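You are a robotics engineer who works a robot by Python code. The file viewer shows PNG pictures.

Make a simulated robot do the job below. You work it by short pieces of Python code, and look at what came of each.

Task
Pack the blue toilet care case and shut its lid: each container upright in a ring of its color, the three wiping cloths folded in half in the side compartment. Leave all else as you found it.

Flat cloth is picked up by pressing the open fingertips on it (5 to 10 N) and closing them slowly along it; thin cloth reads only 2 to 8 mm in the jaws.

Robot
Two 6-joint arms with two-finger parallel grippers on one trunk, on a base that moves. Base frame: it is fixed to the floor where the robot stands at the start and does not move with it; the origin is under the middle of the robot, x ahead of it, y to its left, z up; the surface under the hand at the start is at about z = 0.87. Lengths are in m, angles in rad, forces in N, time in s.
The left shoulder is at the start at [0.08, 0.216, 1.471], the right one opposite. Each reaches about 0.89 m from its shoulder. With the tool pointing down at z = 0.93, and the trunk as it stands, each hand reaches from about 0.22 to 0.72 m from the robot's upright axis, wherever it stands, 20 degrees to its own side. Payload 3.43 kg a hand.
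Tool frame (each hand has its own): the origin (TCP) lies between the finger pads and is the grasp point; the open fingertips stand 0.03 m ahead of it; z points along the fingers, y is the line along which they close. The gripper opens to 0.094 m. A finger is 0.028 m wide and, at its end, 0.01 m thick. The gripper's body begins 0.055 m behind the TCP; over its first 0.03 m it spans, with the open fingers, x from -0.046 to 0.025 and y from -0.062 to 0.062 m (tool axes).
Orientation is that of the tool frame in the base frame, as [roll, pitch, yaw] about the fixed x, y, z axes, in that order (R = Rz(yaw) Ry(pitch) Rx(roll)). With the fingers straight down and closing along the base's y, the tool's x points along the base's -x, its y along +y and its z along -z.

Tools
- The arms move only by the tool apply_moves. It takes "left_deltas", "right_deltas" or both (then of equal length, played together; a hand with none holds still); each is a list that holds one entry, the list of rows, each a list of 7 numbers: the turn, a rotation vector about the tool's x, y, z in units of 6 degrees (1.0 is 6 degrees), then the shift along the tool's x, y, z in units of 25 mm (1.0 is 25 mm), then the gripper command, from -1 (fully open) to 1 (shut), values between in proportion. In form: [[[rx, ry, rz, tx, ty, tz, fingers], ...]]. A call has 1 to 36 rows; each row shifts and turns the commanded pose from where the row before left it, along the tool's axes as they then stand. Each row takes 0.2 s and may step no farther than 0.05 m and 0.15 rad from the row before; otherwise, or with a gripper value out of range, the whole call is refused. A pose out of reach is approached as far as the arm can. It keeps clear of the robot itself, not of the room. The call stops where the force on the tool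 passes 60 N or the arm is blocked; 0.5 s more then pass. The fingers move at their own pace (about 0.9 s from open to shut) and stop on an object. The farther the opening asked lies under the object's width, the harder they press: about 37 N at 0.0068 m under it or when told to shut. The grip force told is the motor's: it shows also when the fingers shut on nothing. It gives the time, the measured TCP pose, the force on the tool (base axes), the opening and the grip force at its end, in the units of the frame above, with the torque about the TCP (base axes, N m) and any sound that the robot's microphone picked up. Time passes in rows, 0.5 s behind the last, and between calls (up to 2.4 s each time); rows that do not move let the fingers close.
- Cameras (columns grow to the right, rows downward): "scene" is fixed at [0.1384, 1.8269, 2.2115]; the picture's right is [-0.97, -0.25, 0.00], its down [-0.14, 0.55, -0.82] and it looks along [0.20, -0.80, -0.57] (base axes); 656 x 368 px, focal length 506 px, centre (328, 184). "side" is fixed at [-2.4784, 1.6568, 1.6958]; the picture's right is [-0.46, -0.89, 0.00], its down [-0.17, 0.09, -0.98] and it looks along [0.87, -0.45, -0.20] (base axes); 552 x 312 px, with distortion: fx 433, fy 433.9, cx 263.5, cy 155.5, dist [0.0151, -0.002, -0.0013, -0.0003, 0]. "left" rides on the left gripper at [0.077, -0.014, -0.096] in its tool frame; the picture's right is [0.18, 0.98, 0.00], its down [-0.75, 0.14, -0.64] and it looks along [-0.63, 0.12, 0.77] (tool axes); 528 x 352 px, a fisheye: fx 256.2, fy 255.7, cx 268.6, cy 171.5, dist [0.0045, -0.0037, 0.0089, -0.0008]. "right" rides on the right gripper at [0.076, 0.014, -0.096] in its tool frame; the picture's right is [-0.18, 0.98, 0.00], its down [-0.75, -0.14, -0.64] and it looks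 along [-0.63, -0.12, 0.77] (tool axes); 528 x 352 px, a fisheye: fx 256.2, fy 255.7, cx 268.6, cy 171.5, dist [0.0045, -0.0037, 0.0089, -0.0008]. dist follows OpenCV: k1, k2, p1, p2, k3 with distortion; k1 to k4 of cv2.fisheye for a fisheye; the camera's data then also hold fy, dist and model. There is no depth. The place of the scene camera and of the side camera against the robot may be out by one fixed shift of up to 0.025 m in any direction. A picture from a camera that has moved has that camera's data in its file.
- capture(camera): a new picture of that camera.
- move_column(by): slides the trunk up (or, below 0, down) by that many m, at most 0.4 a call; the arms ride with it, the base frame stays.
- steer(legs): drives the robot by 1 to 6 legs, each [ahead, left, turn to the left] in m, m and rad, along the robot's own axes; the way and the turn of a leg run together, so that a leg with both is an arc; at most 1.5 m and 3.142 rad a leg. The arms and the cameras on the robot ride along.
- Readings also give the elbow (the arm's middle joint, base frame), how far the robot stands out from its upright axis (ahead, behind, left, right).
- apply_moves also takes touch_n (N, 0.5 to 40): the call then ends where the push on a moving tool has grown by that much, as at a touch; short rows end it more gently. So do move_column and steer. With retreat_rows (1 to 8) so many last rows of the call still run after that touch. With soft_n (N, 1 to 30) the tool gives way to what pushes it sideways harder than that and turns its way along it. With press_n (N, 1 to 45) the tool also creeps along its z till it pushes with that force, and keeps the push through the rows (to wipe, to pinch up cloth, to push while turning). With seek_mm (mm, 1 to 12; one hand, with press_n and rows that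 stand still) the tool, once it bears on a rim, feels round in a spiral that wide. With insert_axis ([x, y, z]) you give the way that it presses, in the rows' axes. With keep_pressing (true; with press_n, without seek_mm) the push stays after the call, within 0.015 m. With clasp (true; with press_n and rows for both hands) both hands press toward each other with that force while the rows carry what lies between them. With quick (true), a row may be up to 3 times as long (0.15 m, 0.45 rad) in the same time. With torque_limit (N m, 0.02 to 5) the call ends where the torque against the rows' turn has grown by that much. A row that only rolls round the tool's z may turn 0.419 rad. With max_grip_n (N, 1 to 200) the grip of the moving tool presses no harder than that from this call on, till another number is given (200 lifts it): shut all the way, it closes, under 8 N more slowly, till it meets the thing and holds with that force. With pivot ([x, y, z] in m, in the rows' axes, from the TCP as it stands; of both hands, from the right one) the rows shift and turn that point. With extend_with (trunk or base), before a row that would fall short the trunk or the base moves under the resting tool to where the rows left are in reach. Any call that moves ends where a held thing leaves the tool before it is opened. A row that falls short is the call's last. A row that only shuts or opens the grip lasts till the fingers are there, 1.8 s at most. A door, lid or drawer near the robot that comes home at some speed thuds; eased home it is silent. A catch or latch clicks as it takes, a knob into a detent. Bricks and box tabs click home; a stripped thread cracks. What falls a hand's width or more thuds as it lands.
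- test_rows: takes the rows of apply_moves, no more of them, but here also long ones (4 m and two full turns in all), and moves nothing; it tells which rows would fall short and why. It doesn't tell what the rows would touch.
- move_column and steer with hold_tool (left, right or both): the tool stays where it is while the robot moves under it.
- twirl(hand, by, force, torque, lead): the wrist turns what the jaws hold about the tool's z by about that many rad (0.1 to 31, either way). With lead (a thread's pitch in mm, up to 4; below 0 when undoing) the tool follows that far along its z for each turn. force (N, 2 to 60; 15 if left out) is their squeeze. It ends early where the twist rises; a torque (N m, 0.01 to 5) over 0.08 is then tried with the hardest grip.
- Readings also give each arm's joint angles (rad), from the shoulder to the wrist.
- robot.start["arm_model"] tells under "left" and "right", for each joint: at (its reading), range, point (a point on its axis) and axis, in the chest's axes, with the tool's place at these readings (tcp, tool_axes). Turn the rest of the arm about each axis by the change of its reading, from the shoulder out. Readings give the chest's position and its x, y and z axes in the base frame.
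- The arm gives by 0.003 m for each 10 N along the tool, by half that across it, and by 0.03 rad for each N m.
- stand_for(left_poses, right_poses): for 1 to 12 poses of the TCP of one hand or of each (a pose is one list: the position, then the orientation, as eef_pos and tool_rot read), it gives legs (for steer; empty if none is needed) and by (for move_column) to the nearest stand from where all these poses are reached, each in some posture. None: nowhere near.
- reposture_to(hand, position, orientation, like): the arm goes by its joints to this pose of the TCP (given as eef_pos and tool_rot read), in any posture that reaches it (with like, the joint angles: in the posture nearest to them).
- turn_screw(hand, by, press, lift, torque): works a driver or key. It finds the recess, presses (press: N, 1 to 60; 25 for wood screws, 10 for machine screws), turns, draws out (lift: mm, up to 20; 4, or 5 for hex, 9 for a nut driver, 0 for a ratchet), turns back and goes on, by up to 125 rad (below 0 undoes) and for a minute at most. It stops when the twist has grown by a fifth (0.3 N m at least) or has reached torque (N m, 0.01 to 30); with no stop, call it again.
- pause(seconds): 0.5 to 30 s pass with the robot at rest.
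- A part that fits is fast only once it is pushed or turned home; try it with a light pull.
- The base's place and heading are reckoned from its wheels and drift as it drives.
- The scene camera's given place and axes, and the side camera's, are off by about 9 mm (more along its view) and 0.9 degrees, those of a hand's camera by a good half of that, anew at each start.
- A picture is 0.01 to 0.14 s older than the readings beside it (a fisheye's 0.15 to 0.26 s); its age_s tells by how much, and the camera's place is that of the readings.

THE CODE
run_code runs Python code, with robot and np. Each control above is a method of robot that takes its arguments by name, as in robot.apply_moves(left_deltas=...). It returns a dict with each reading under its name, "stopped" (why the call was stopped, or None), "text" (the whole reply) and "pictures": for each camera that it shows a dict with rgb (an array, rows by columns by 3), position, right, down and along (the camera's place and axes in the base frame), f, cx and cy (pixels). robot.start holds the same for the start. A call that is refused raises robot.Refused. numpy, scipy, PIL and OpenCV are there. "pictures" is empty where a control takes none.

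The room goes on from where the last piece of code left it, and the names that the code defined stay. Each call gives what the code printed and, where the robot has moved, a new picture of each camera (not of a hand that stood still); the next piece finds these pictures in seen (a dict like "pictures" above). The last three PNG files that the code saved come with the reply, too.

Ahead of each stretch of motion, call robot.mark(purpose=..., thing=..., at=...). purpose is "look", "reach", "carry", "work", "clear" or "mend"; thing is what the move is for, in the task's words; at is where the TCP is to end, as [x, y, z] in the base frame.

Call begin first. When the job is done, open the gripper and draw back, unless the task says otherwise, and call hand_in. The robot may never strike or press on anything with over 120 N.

Request:
begin()

```text
The code runs in /workdir/runs/start0.
clock: 0.0
left_eef_pos: [0.5223, 0.3391, 1.0301]
left_tool_rot: [-3.14, 0.0, 3.14]
left_wrist_force: [0.0, 0.0, 0.0]
left_ft_torque: [0.0, 0.0, 0.0]
left_grip_width: 0.094
left_grasp_force: 0.1
left_joint angles: [0.272, 0.333, 0.0, 1.655, 0.002, -1.986, -0.274]
left_elbow: [0.228, 0.257, 1.141]
right_eef_pos: [0.5837, -0.1726, 0.9911]
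right_tool_rot: [3.142, 0.0, 3.142]
right_wrist_force: [0.0, 0.0, 0.0]
right_ft_torque: [0.0, 0.0, 0.0]
right_grip_width: 0.094
right_grasp_force: 0.1
right_joint angles: [-0.086, 0.44, 0.0, 1.363, 0.0, -1.803, 0.086]
right_elbow: [0.267, -0.2, 1.159]
trunk travel left (down, up): [-0.803, 0.037]
robot x, y, heading: [0.0017, -0.003, 0.001]
stands out: [0.63, 0.33, 0.4, 0.3]
chest position: [0.0004, 0.0001, 1.4713]
chest axes: [[1.0, 0.0, -0.0003], [0.0, 1.0, 0.0], [0.0003, 0.0, 1.0]]
at 0 s; pictures: scene, right, left, side
```

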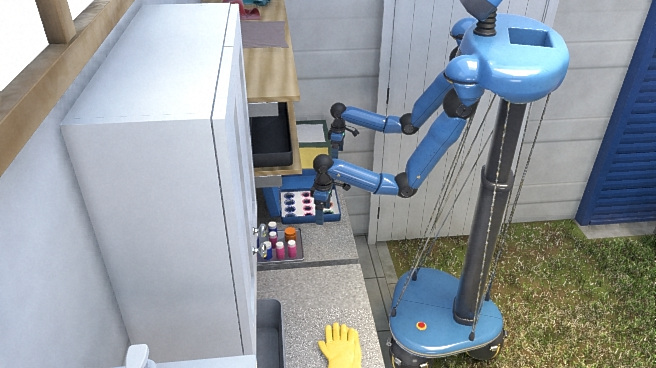

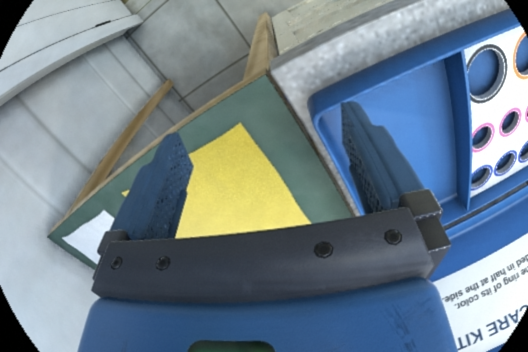

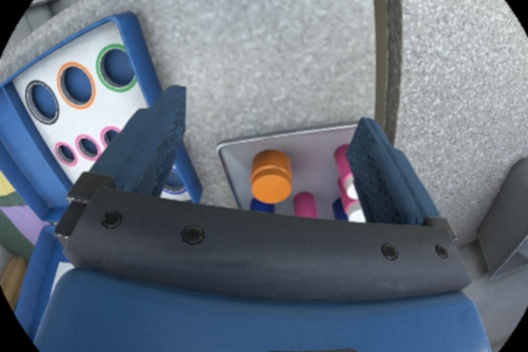

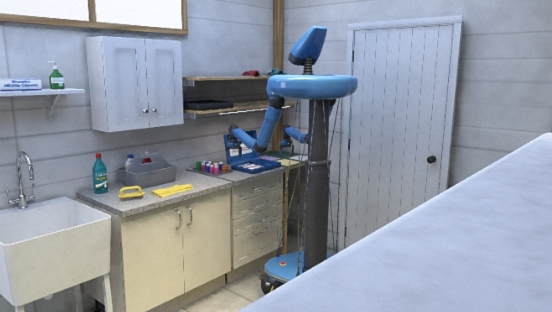

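```python
from PIL import Image
import cv2, json
S=robot.start
print(S.keys())
for k,v in S['pictures'].items():
    print(k,{a:(b if a!='rgb' else b.shape) for a,b in v.items()})
print(S['arm_model'])
def crop(p,box,s,name):
    im=Image.fromarray(p['rgb']).crop(box); im=im.resize((int(im.width*s),int(im.height*s)),Image.BICUBIC); im.save(name)
P=S['pictures']
crop(P['scene'],(230,90,390,290),6,'a.png')
crop(P['side'],(160,60,340,220),6,'b.png')
crop(P['right'],(0,0,528,352),2.5,'c.png')
```

```text
dict_keys(['stopped', 'text', 'clock', 'left_eef_pos', 'left_tool_rot', 'left_wrist_force', 'left_ft_torque', 'left_grip_width', 'left_grasp_force', 'left_joint angles', 'left_elbow', 'right_eef_pos', 'right_tool_rot', 'right_wrist_force', 'right_ft_torque', 'right_grip_width', 'right_grasp_force', 'right_joint angles', 'right_elbow', 'trunk travel left (down, up)', 'robot x, y, heading', 'stands out', 'chest position', 'chest axes', 'pictures', 'arm_model'])
scene {'position': array([0.1384, 1.8269, 2.2115]), 'right': array([-0.9693, -0.2458,  0.    ]), 'down': array([-0.1389,  0.548 , -0.8249]), 'along': array([ 0.2027, -0.7996, -0.5653]), 'f': 505.5, 'cx': 328.0, 'cy': 184.0, 'age_s': 0.095, 'rgb': (368, 656, 3)}
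right {'position': array([ 0.5078, -0.1584,  1.0886]), 'right': array([1.846e-01, 9.828e-01, 6.000e-04]), 'down': array([ 0.7534, -0.1419,  0.6421]), 'along': array([ 0.6311, -0.118 , -0.7667]), 'f': 256.2, 'cx': 268.6, 'cy': 171.5, 'fy': 255.7, 'dist': array([ 0.0045, -0.0037,  0.0089, -0.0008]), 'model': 'fisheye', 'age_s': 0.173, 'rgb': (352, 528, 3)}
left {'position': array([0.445 , 0.3241, 1.1277]), 'right': array([-1.820e-01,  9.833e-01, -9.000e-04]), 'down': array([0.753 , 0.1399, 0.643 ]), 'along': array([ 0.6324,  0.1164, -0.7659]), 'f': 256.2, 'cx': 268.6, 'cy': 171.5, 'fy': 255.7, 'dist': array([ 0.0045, -0.0037,  0.0089, -0.0008]), 'model': 'fisheye', 'age_s': 0.165, 'rgb': (352, 528, 3)}
side {'position': array([-2.4784,  1.6568,  1.6958]), 'right': array([-0.4584, -0.8887,  0.    ]), 'down': array([-0.1736,  0.0896, -0.9807]), 'along': array([ 0.8716, -0.4496, -0.1954]), 'f': 433.0, 'cx': 263.5, 'cy': 155.5, 'fy': 433.9, 'dist': array([ 0.0151, -0.002 , -0.0013, -0.0003,  0.    ]), 'model': 'radial', 'age_s': 0.082, 'rgb': (312, 552, 3)}
{'left': {'at': [0.27279, 0.33266, 0.0, 1.65405, 0.0014, -1.98601, -0.27384], 'range': [[-1.8675, 1.8675], [-1.15192, 2.16421], [0.0, 0.0], [0.03491, 2.56563], [-2.86234, 2.86234], [-2.00713, 2.00713], [-3.00197, 3.00197]], 'point': [[0.0796, 0.2156, 0.1021], [0.0796, 0.2156, 0.0002], [0.1138, 0.2251, -0.1025], [0.2274, 0.2569, -0.3302], [0.3313, 0.286, -0.323], [0.5215, 0.3392, -0.2357], [0.5216, 0.3391, -0.3057]], 'axis': [[-0.0003, 0.0, 1.0], [0.2695, -0.963, 0.0], [0.0, 0.0, 0.0], [0.2695, -0.963, 0.0], [-0.8808, -0.2465, -0.4042], [0.2689, -0.9632, 0.0013], [-0.0012, 0.001, 1.0]], 'slides': [False, False, False, False, False, False, False], 'tcp': [0.5217, 0.339, -0.4407], 'tool_axes': [[-1.0, 0.0016, -0.0012], [0.0016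, 1.0, -0.001], [0.0012, -0.001, -1.0]]}, 'right': {'at': [-0.08517, 0.43982, 0.0, 1.36345, 0.00035, -1.80362, 0.08517], 'range': [[-1.8675, 1.8675], [-1.15192, 2.16421], [0.0, 0.0], [0.03491, 2.56563], [-2.86234, 2.86234], [-2.00713, 2.00713], [-3.00197, 3.00197]], 'point': [[0.0796, -0.2157, 0.1021], [0.0796, -0.2157, 0.0002], [0.1258, -0.2117, -0.0981], [0.2668, -0.1997, -0.3119], [0.3738, -0.1906, -0.3245], [0.5832, -0.1727, -0.2747], [0.5832, -0.1727, -0.3447]], 'axis': [[0.0003, 0.0, -1.0], [0.085, -0.9964, 0.0], [0.0, 0.0, 0.0], [0.085, -0.9964, 0.0], [0.9695, 0.0827, 0.2306], [0.0851, -0.9964, -0.0004], [-0.0001, 0.0004, -1.0]], 'slides': [False, False, False, False, False, False, False], 'tcp': [0.5832, -0.1726, -0.4797], 'tool_axes': [[-1.0, 0.0, 0.0001], [0.0, 1.0, 0.0004], [-0.0001, 0.0004, -1.0]]}}
at 0 s; pictures: a.png, b.png, c.png
```

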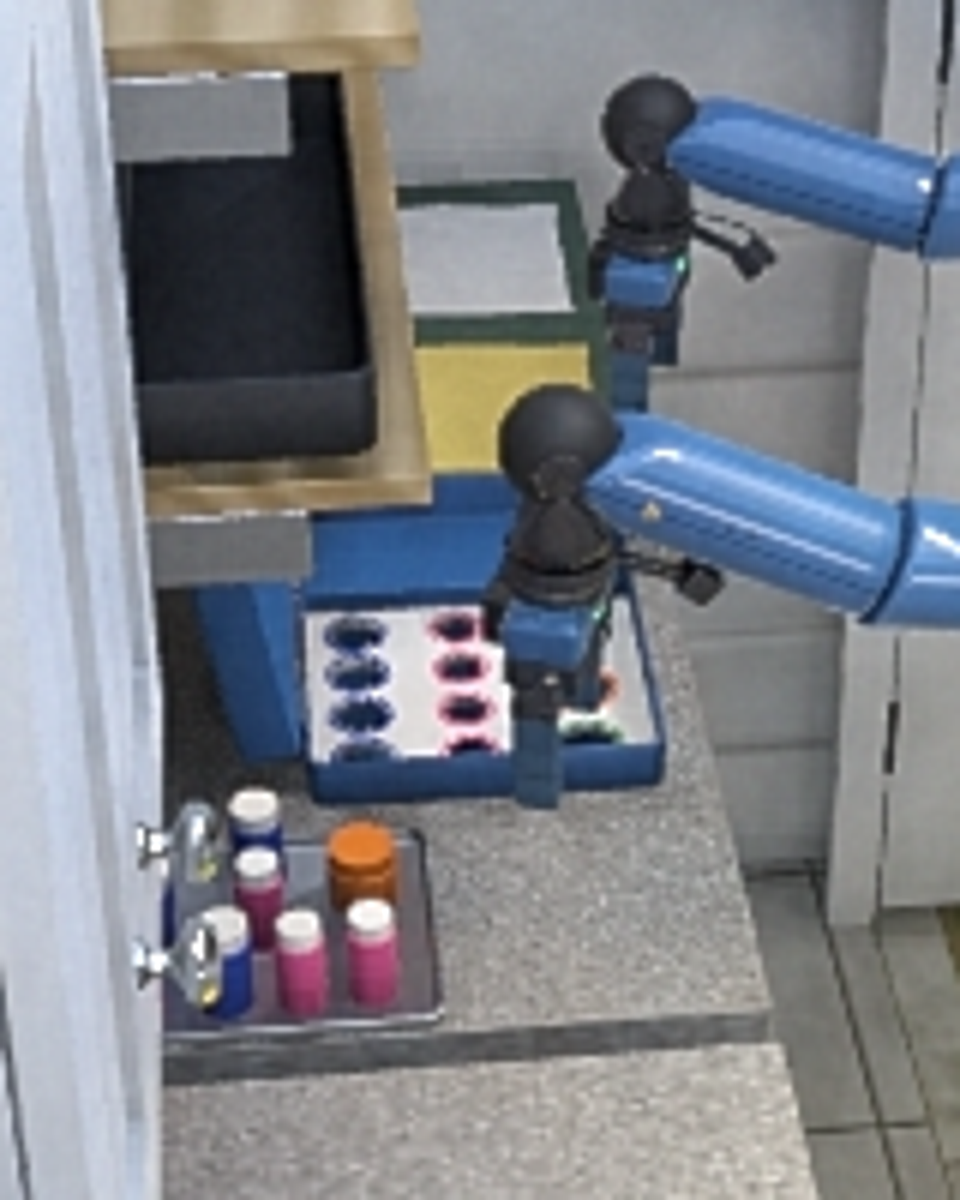

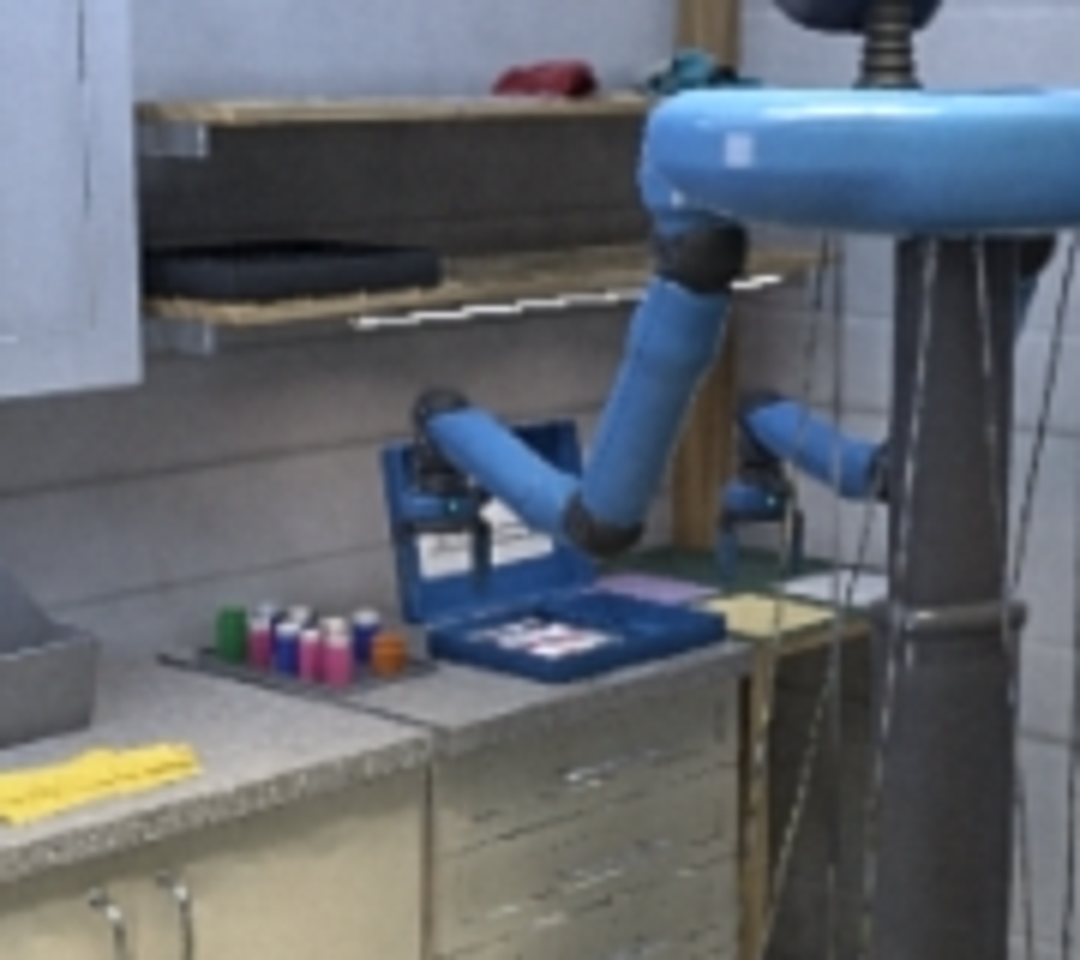

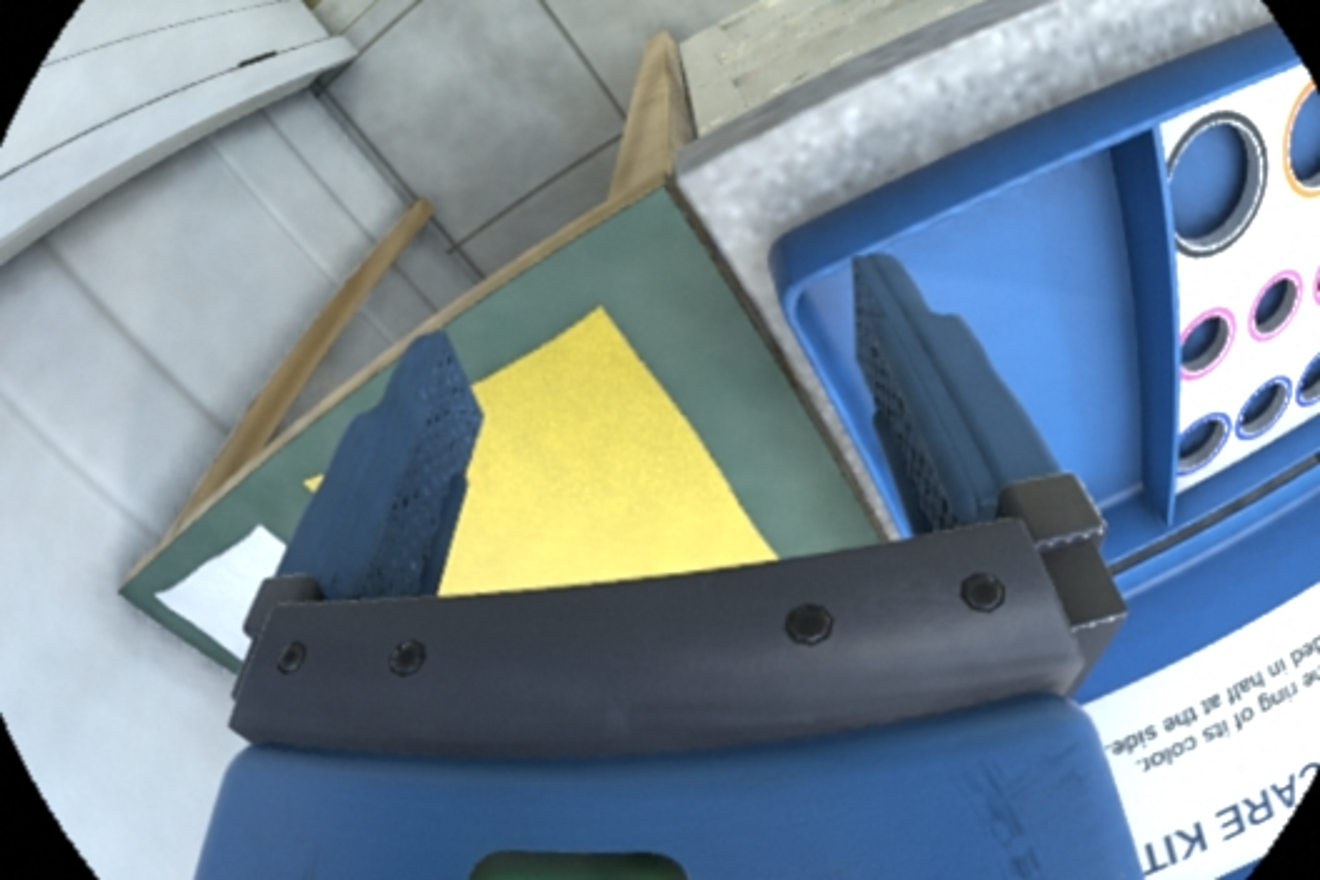

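```python
from scipy.spatial.transform import Rotation as Rot
from PIL import ImageDraw
def camR(p): return np.array([p['right'],p['down'],p['along']],float)
def proj(p,X):
    X=np.asarray(X,float); sh=X.shape[:-1]; Xc=(X.reshape(-1,3)-p['position'])@camR(p).T
    f=p['f']; fy=p.get('fy',f); m=p.get('model',None)
    if m=='fisheye':
        r=np.hypot(Xc[:,0],Xc[:,1])+1e-12; th=np.arctan2(r,Xc[:,2]); k=p['dist']
        td=th*(1+k[0]*th**2+k[1]*th**4+k[2]*th**6+k[3]*th**8)
        u=f*td*Xc[:,0]/r+p['cx']; v=fy*td*Xc[:,1]/r+p['cy']
        bad=th>1.4; u[bad]=-1e4; v[bad]=-1e4
    else:
        x=Xc[:,0]/Xc[:,2]; y=Xc[:,1]/Xc[:,2]
        if m=='radial':
            k1,k2,p1,p2,k3=p['dist']; r2=x*x+y*y; d=1+k1*r2+k2*r2**2+k3*r2**3
            x,y=x*d+2*p1*x*y+p2*(r2+2*x*x), y*d+p1*(r2+2*y*y)+2*p2*x*y
        u=f*x+p['cx']; v=fy*y+p['cy']
    return np.stack([u,v],-1).reshape(sh+(2,))
def ray(p,u,v):
    f=p['f']; fy=p.get('fy',f); m=p.get('model',None)
    x=(u-p['cx'])/f; y=(v-p['cy'])/fy
    if m=='fisheye':
        td=np.hypot(x,y)+1e-12; th=td; k=p['dist']
        for _ in range(10): th=td/(1+k[0]*th**2+k[1]*th**4+k[2]*th**6+k[3]*th**8)
        d=np.array([np.sin(th)*x/td,np.sin(th)*y/td,np.cos(th)])
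    else:
        if m=='radial':
            k1,k2,p1,p2,k3=p['dist']; x0,y0=x,y
            for _ in range(10):
                r2=x*x+y*y; dd=1+k1*r2+k2*r2**2+k3*r2**3
                x,y=(x0-(2*p1*x*y+p2*(r2+2*x*x)))/dd,(y0-(p1*(r2+2*y*y)+2*p2*x*y))/dd
        d=np.array([x,y,1.]); d/=np.linalg.norm(d)
    return d@camR(p)
def atz(p,u,v,z):
    d=ray(p,u,v); t=(z-p['position'][2])/d[2]; return p['position']+t*d
def tri(obs):
    A=np.zeros((3,3)); b=np.zeros(3)
    for p,u,v in obs:
        d=ray(p,u,v); M=np.eye(3)-np.outer(d,d); A+=M; b+=M@p['position']
    X=np.linalg.solve(A,b)
    return X,[np.round(proj(p,X)-[u,v],1) for p,u,v in obs]
def ortho(p,z,xr,yr,res=0.001,name=None,grid=0.05):
    # up = +x, left = +y
    xs=np.arange(xr[1],xr[0],-res); ys=np.arange(yr[1],yr[0],-res)
    X,Y=np.meshgrid(xs,ys,indexing='ij'); uv=proj(p,np.stack([X,Y,np.full_like(X,z)],-1)).astype(np.float32)
    im=cv2.remap(p['rgb'],uv[...,0],uv[...,1],cv2.INTER_CUBIC)
    I=Image.fromarray(im); d=ImageDraw.Draw(I,'RGBA')
    if grid:
        for x in np.arange(np.ceil(xr[0]/grid)*grid,xr[1],grid):
            r=(xr[1]-x)/res; d.line([(0,r),(I.width,r)],fill=(255,0,0,70)); d.text((2,r-11),'%.2f'%x,fill=(255,0,0,255))
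        for y in np.arange(np.ceil(yr[0]/grid)*grid,yr[1],grid):
            c=(yr[1]-y)/res; d.line([(c,0),(c,I.height)],fill=(255,0,0,70)); d.text((c+2,2),'%.2f'%y,fill=(255,0,0,255))
    if name: I.save(name)
    return I
def avgcap(cam,n=6):
    ps=[robot.capture(camera=cam)['pictures'][cam] for _ in range(n)]
    p=dict(ps[-1]); p['rgb']=np.mean([q['rgb'] for q in ps],0).round().astype(np.uint8); return p
P0={c:avgcap(c,5) for c in ['scene','side','left','right']}
ortho(P0['scene'],0.87,(0.35,1.05),(-0.8,0.7),0.001,'a.png')
ortho(P0['left'],0.87,(0.35,1.05),(-0.3,0.7),0.001,'b.png')
ortho(P0['right'],0.87,(0.35,1.05),(-0.8,0.3),0.001,'c.png')
```

```text
at 0 s; pictures: a.png, b.png, c.png
```

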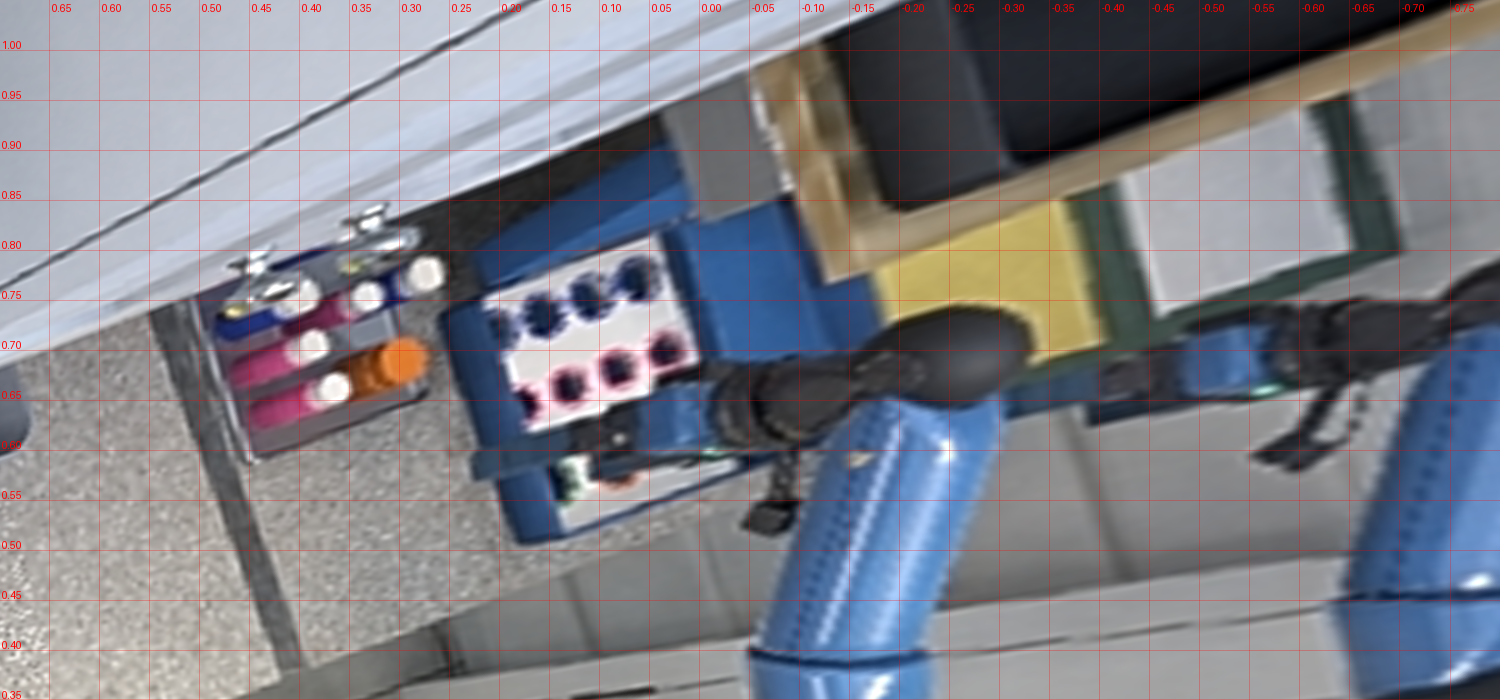

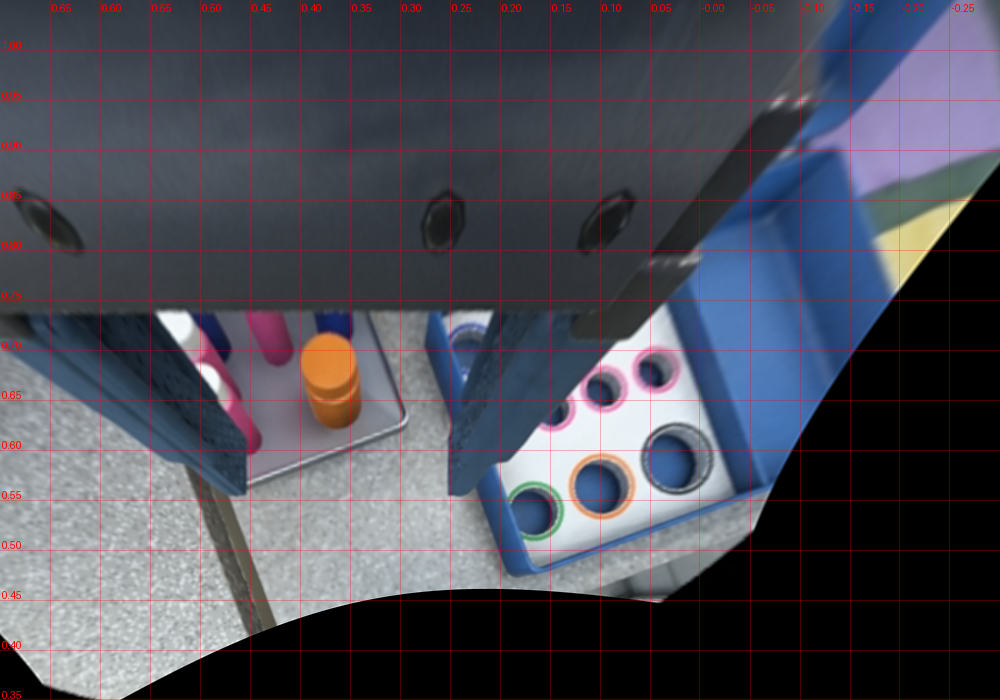

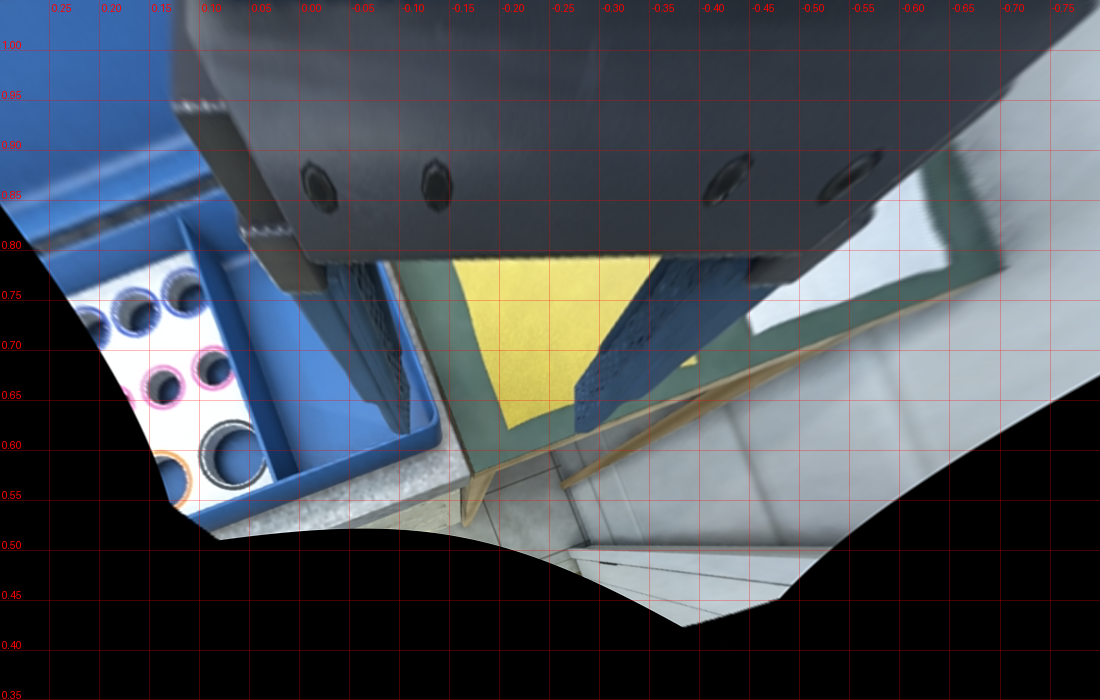

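```python
crop(P0['side'],(185,140,245,185),18,'a.png')
crop(P0['left'],(0,0,528,352),2.5,'b.png')
crop(P0['scene'],(0,0,656,368),2.2,'c.png')
```

```text
at 0 s; pictures: a.png, b.png, c.png
```

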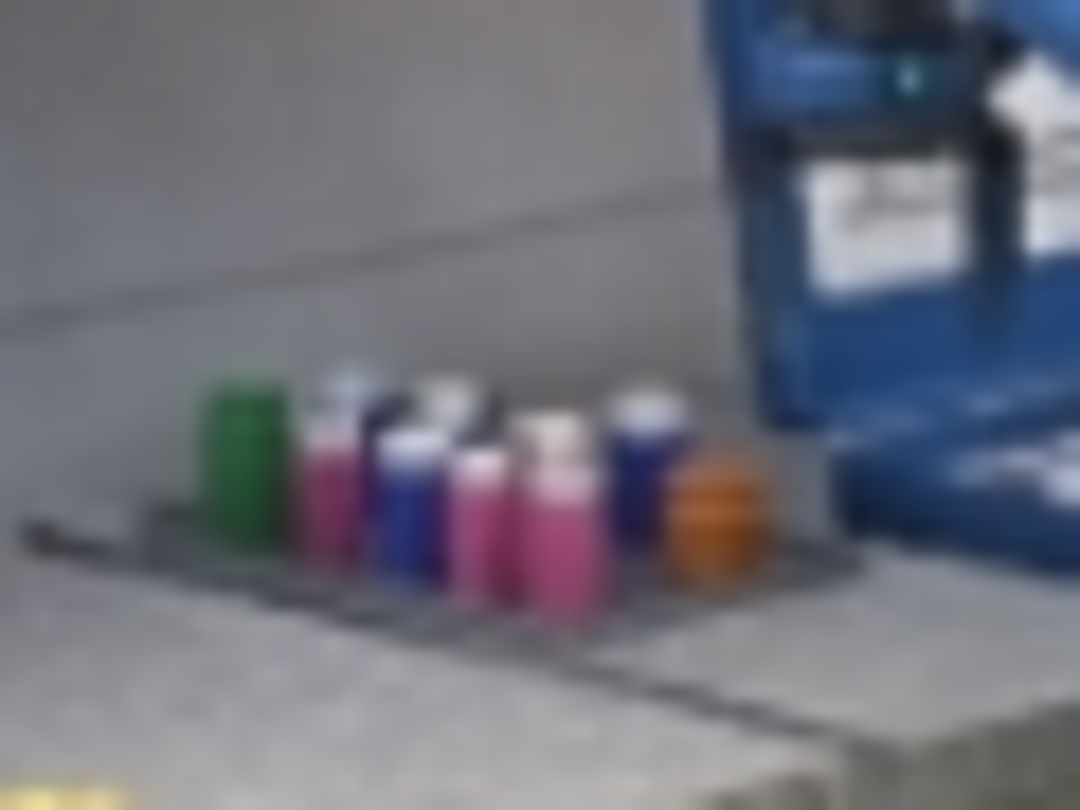

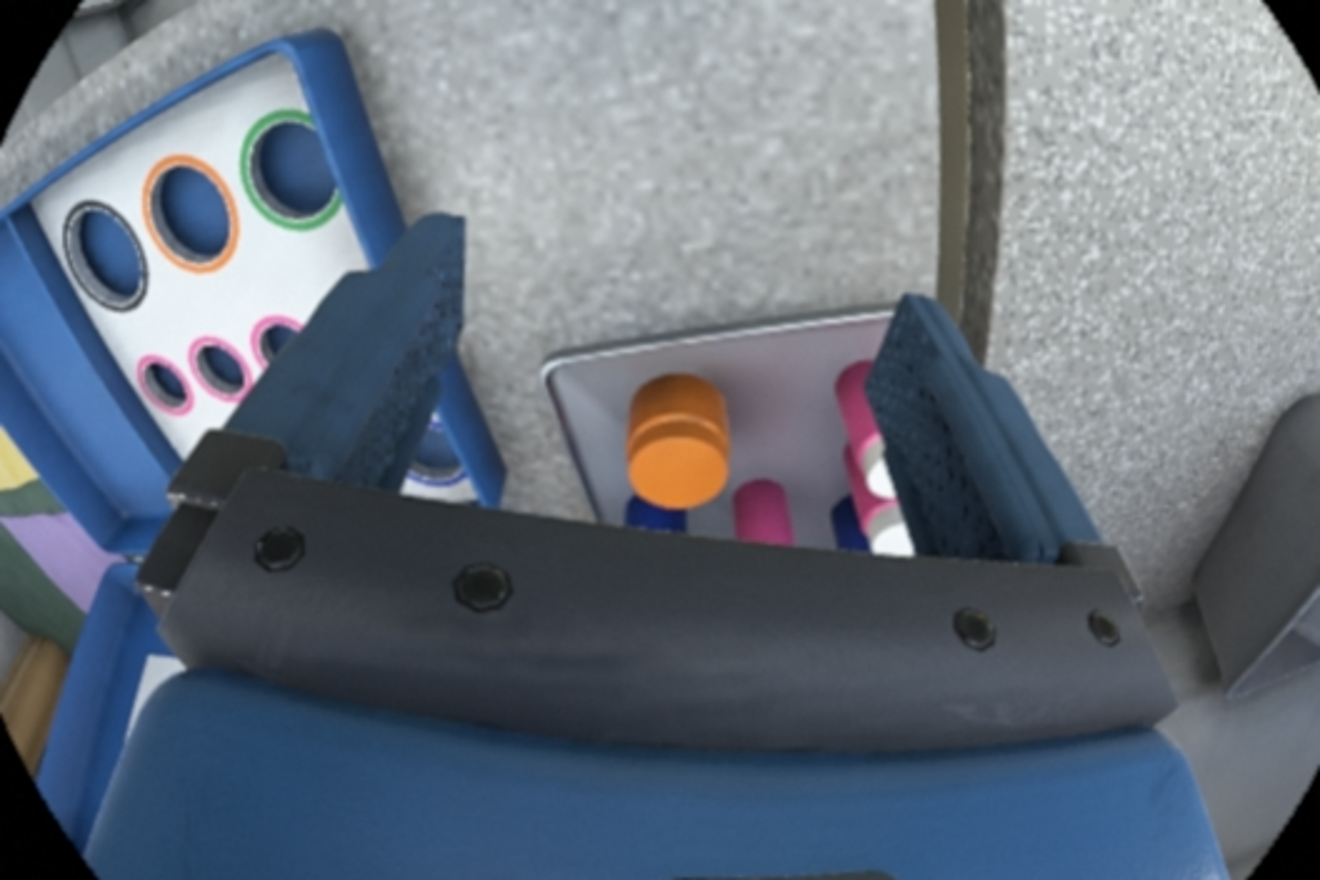

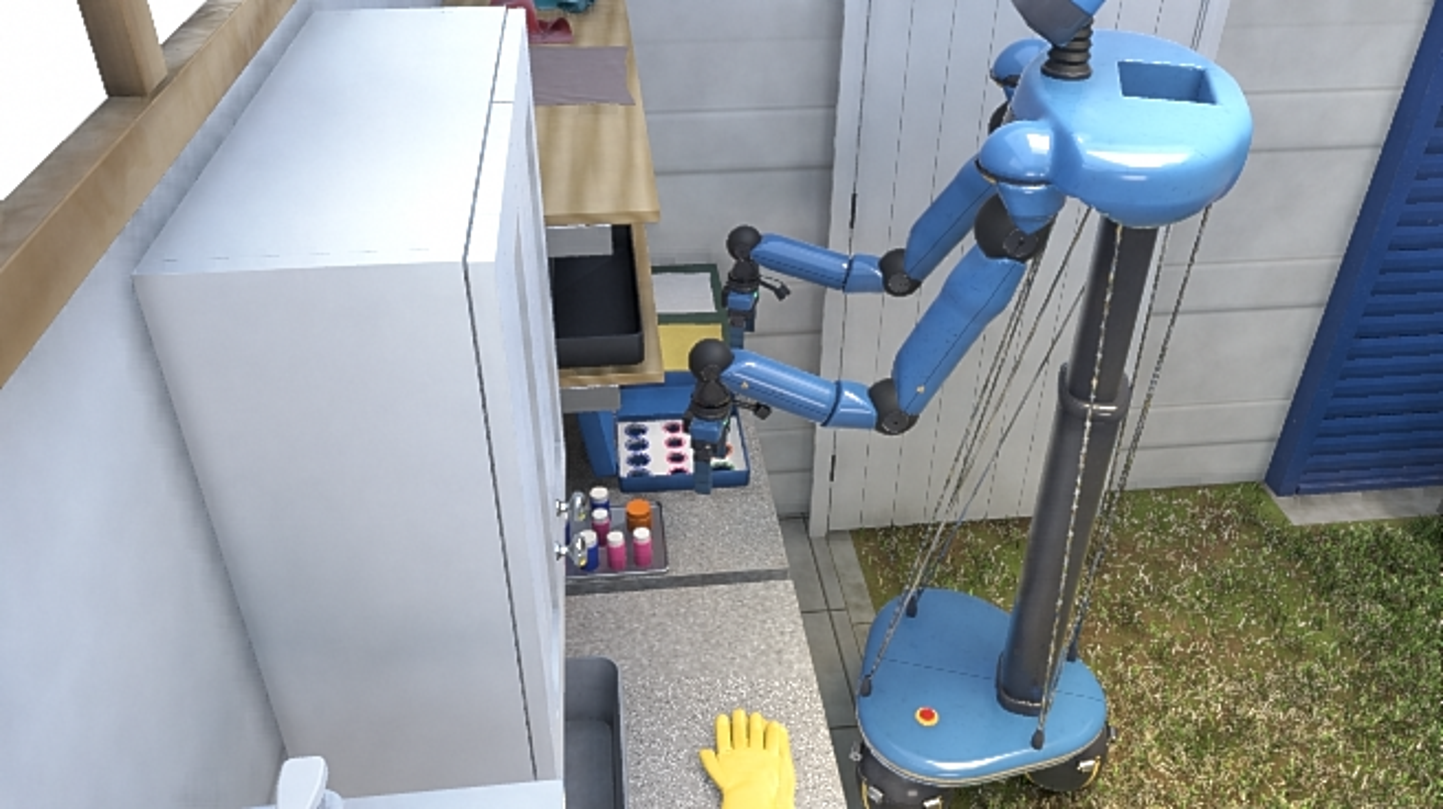

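```python
crop(P0['side'],(0,0,400,312),3.5,'a.png')
crop(P0['scene'],(245,185,350,275),11,'b.png')
crop(P0['side'],(215,120,320,185),12,'c.png')
```

```text
at 0 s; pictures: a.png, b.png, c.png
```

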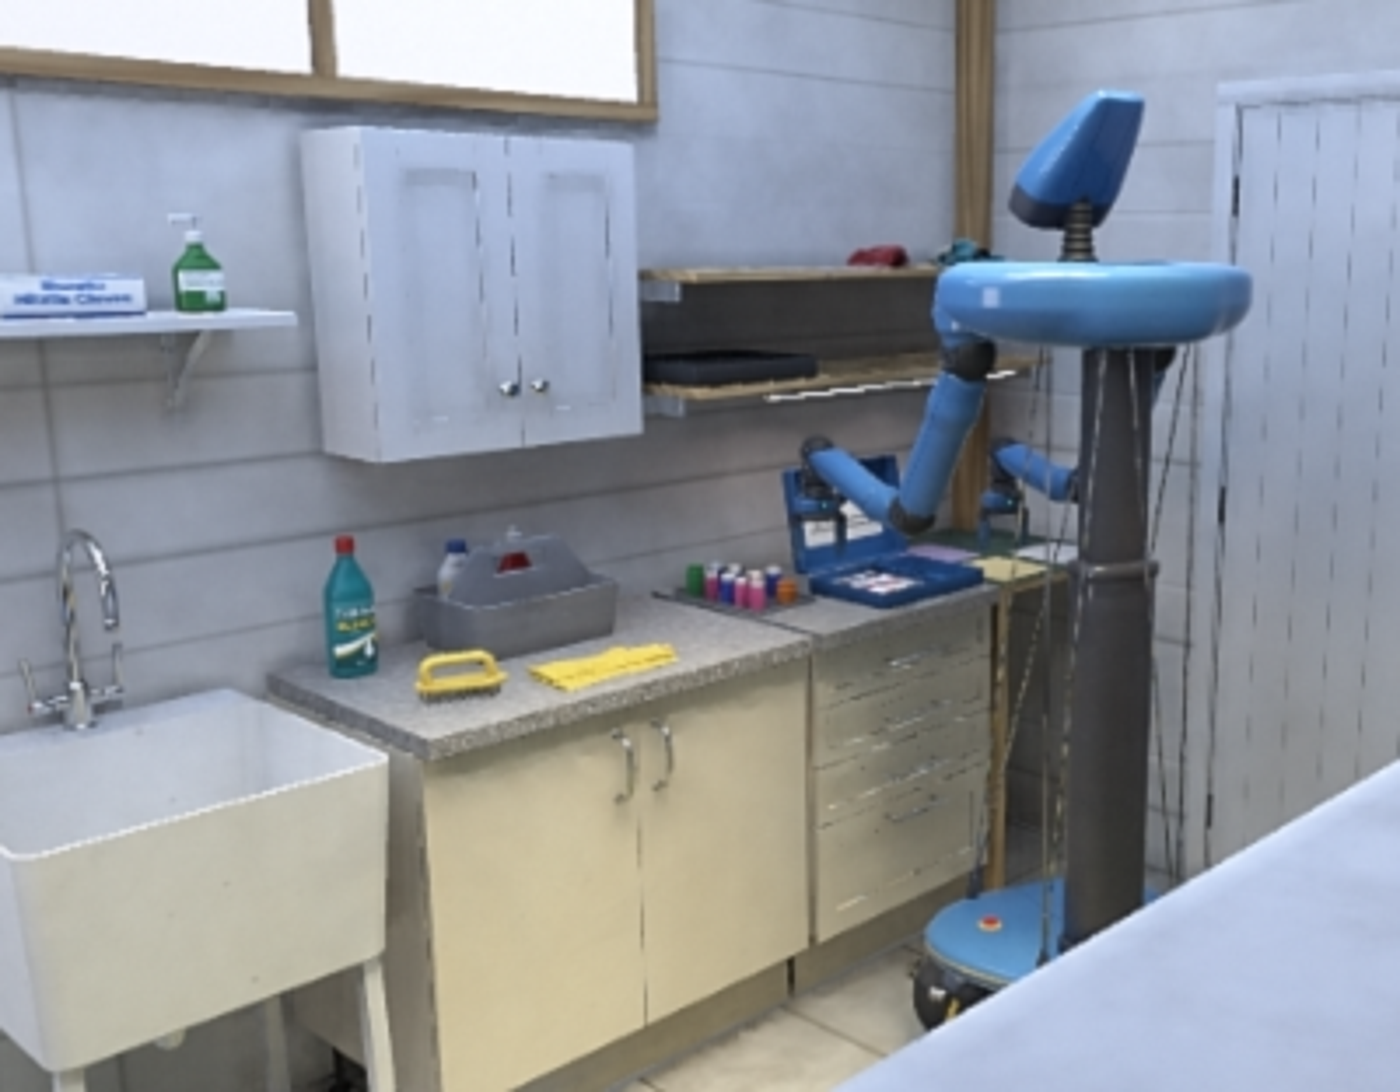

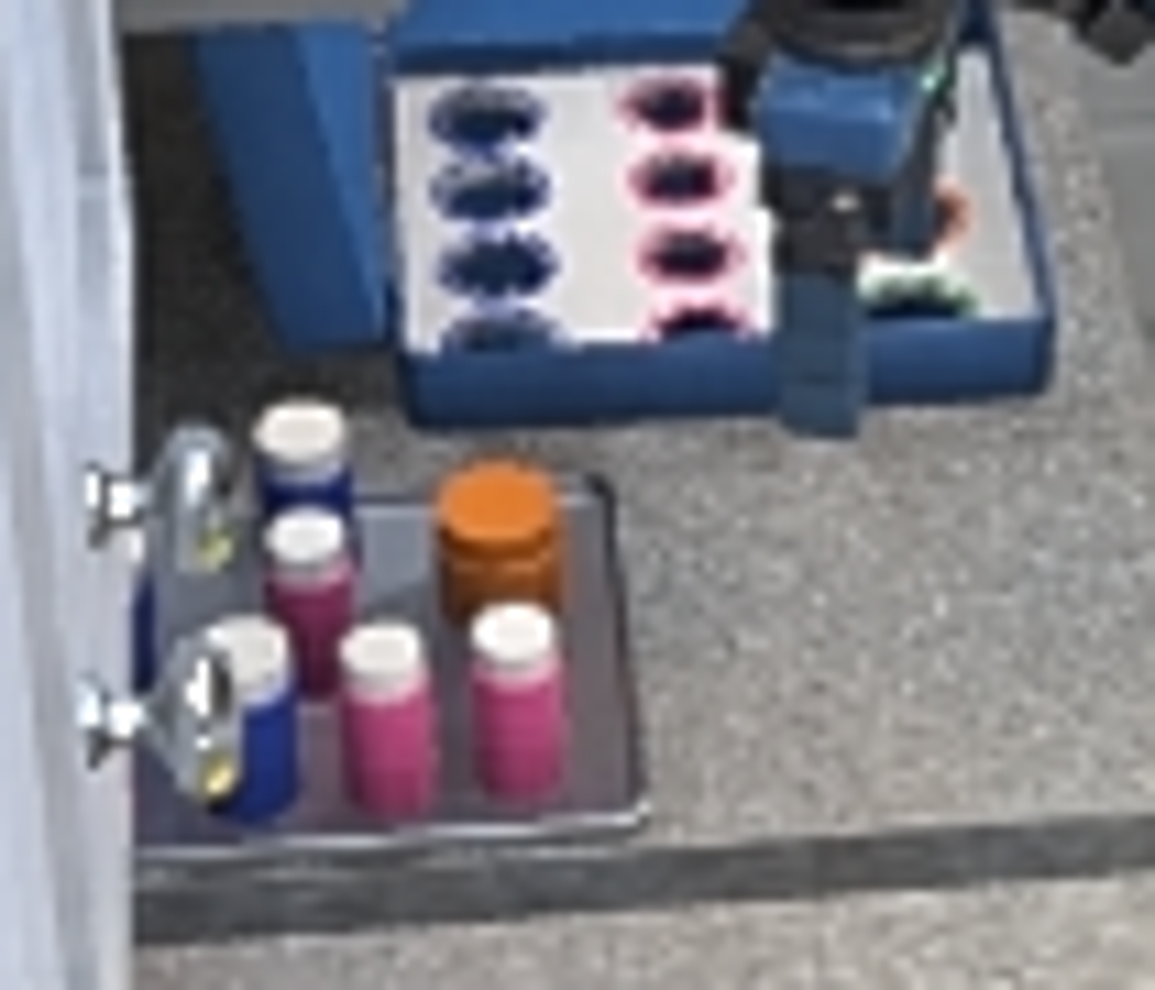

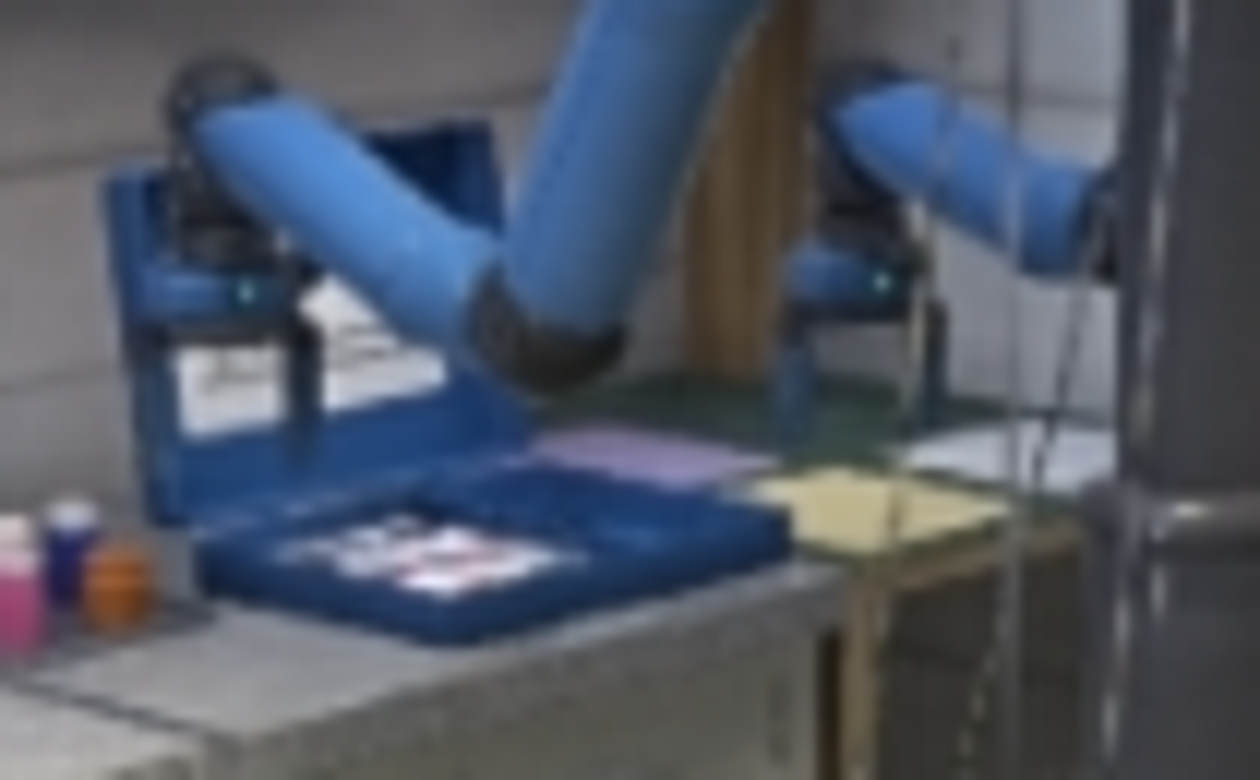

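```python
L,R,SC,SD=P0['left'],P0['right'],P0['scene'],P0['side']
def T(name,obs):
    X,r=tri(obs); print(name,np.round(X,3),[list(a) for a in r]); return X
T('black',[(L,106/2.5,256/2.5),(R,1214/2.5,184/2.5)])
T('pink1',[(L,166/2.5,384/2.5),(R,1205/2.5,344/2.5)])
T('pink2',[(L,220/2.5,369/2.5),(R,1276/2.5,304/2.5)])
T('pink1 s',[(L,166/2.5,384/2.5),(SC,245+672/11,185+104/11)])
T('orange top',[(L,678/2.5,472/2.5),(SC,245+497/11,185+502/11)])
T('orange top',[(L,678/2.5,472/2.5),(SD,185+718/18,140+470/18)])
T('knob1',[(SC,575/2.2,550/2.2),(SD,507/3.5,388/3.5)])
T('knob2',[(SC,575/2.2,508/2.2),(SD,540/3.5,385/3.5)])
T('cab top front left',[(SC,495/2.2,261/2.2),(SD,362/3.5,128/3.5)])
T('cab top front right',[(SC,524/2.2,9/2.2),(SD,634/3.5,143/3.5)])
T('low shelf corner',[(SC,662/2.2,375/2.2),(SD,160+225/6,60+312/6)])
T('top shelf corner',[(SC,658/2.2,212/2.2),(SD,160+225/6,60+108/6)])
T('case front left top',[(L,318/2.5,36/2.5),(SC,245+1048/11,185+318/11)])
print(atz(SD,215+110/12,120+178/12,1.15),atz(SD,215+490/12,120+125/12,1.15))
```

```text
black [0.584 0.046 0.888] [[np.float64(0.0), np.float64(2.3)], [np.float64(-0.5), np.float64(-3.0)]]
pink1 [0.665 0.066 0.888] [[np.float64(-0.1), np.float64(1.3)], [np.float64(-0.3), np.float64(-1.6)]]
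pink2 [0.648 0.113 0.888] [[np.float64(-0.1), np.float64(1.0)], [np.float64(-0.2), np.float64(-1.1)]]
pink1 s [0.699 0.023 0.854] [[np.float64(-2.2), np.float64(2.0)], [np.float64(0.2), np.float64(1.1)]]
orange top [0.658 0.362 0.916] [[np.float64(-3.7), np.float64(8.0)], [np.float64(1.7), np.float64(2.0)]]
orange top [0.647 0.375 0.93 ] [[np.float64(9.4), np.float64(11.4)], [np.float64(1.8), np.float64(1.1)]]
knob1 [0.504 1.019 1.421] [[np.float64(-0.7), np.float64(2.5)], [np.float64(0.6), np.float64(-0.6)]]
knob2 [0.528 0.951 1.421] [[np.float64(-0.4), np.float64(1.6)], [np.float64(0.4), np.float64(-0.4)]]
cab top front left [0.428 1.262 1.892] [[np.float64(-0.5), np.float64(2.7)], [np.float64(0.3), np.float64(-0.5)]]
cab top front right [0.636 0.712 1.892] [[np.float64(0.0), np.float64(0.4)], [np.float64(0.1), np.float64(-0.1)]]
low shelf corner [0.523 0.64  1.398] [[np.float64(-0.6), np.float64(2.5)], [np.float64(0.6), np.float64(-0.9)]]
top shelf corner [0.521 0.636 1.636] [[np.float64(-0.3), np.float64(1.4)], [np.float64(0.3), np.float64(-0.5)]]
case front left top [0.48  0.223 0.94 ] [[np.float64(2.7), np.float64(14.9)], [np.float64(3.0), np.float64(0.1)]]
[0.90348563 0.28727076 1.15      ] [ 1.02225754 -0.07060616  1.15      ]
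at 0 s; pictures: none, as the robot has not moved
```

```python
X=T('estop',[(SC,927/2.2,716/2.2),(SD,990/3.5,924/3.5)])
TH=np.radians(20.0)
def uv(X): 
    X=np.asarray(X,float); c,s=np.cos(TH),np.sin(TH); return np.array([X[0]*c+X[1]*s,-X[0]*s+X[1]*c]+list(X[2:]))
def xy(U):
    U=np.asarray(U,float); c,s=np.cos(TH),np.sin(TH); return np.stack([U[...,0]*c-U[...,1]*s,U[...,0]*s+U[...,1]*c,U[...,2]],-1)
def orthoU(p,z,ur,vr,res=0.001,name=None,grid=0.05):
    us=np.arange(ur[1],ur[0],-res); vs=np.arange(vr[1],vr[0],-res)
    U,V=np.meshgrid(us,vs,indexing='ij'); q=proj(p,xy(np.stack([U,V,np.full_like(U,z)],-1))).astype(np.float32)-0.5
    im=cv2.remap(p['rgb'],q[...,0],q[...,1],cv2.INTER_CUBIC)
    I=Image.fromarray(im); d=ImageDraw.Draw(I,'RGBA')
    if grid:
        for x in np.arange(np.ceil(ur[0]/grid)*grid,ur[1],grid):
            r=(ur[1]-x)/res; d.line([(0,r),(I.width,r)],fill=(255,0,0,60)); d.text((2,r-11),'%.2f'%x,fill=(255,0,0,255))
        for y in np.arange(np.ceil(vr[0]/grid)*grid,vr[1],grid):
            c=(vr[1]-y)/res; d.line([(c,0),(c,I.height)],fill=(255,0,0,60)); d.text((c+2,2),'%.2f'%y,fill=(255,0,0,255))
    if name: I.save(name)
    return I
ortho(SC,X[2]-0.02,(-0.45,0.55),(-0.5,0.5),0.001,'a.png')
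orthoU(L,0.888,(0.45,0.9),(-0.4,0.35),0.0006,'b.png')
orthoU(R,0.888,(0.45,0.9),(-0.6,0.0),0.0006,'c.png')
```

```text
estop [0.102 0.162 0.29 ] [[np.float64(-0.2), np.float64(0.7)], [np.float64(0.3), np.float64(-0.3)]]
at 0 s; pictures: a.png, b.png, c.png
```

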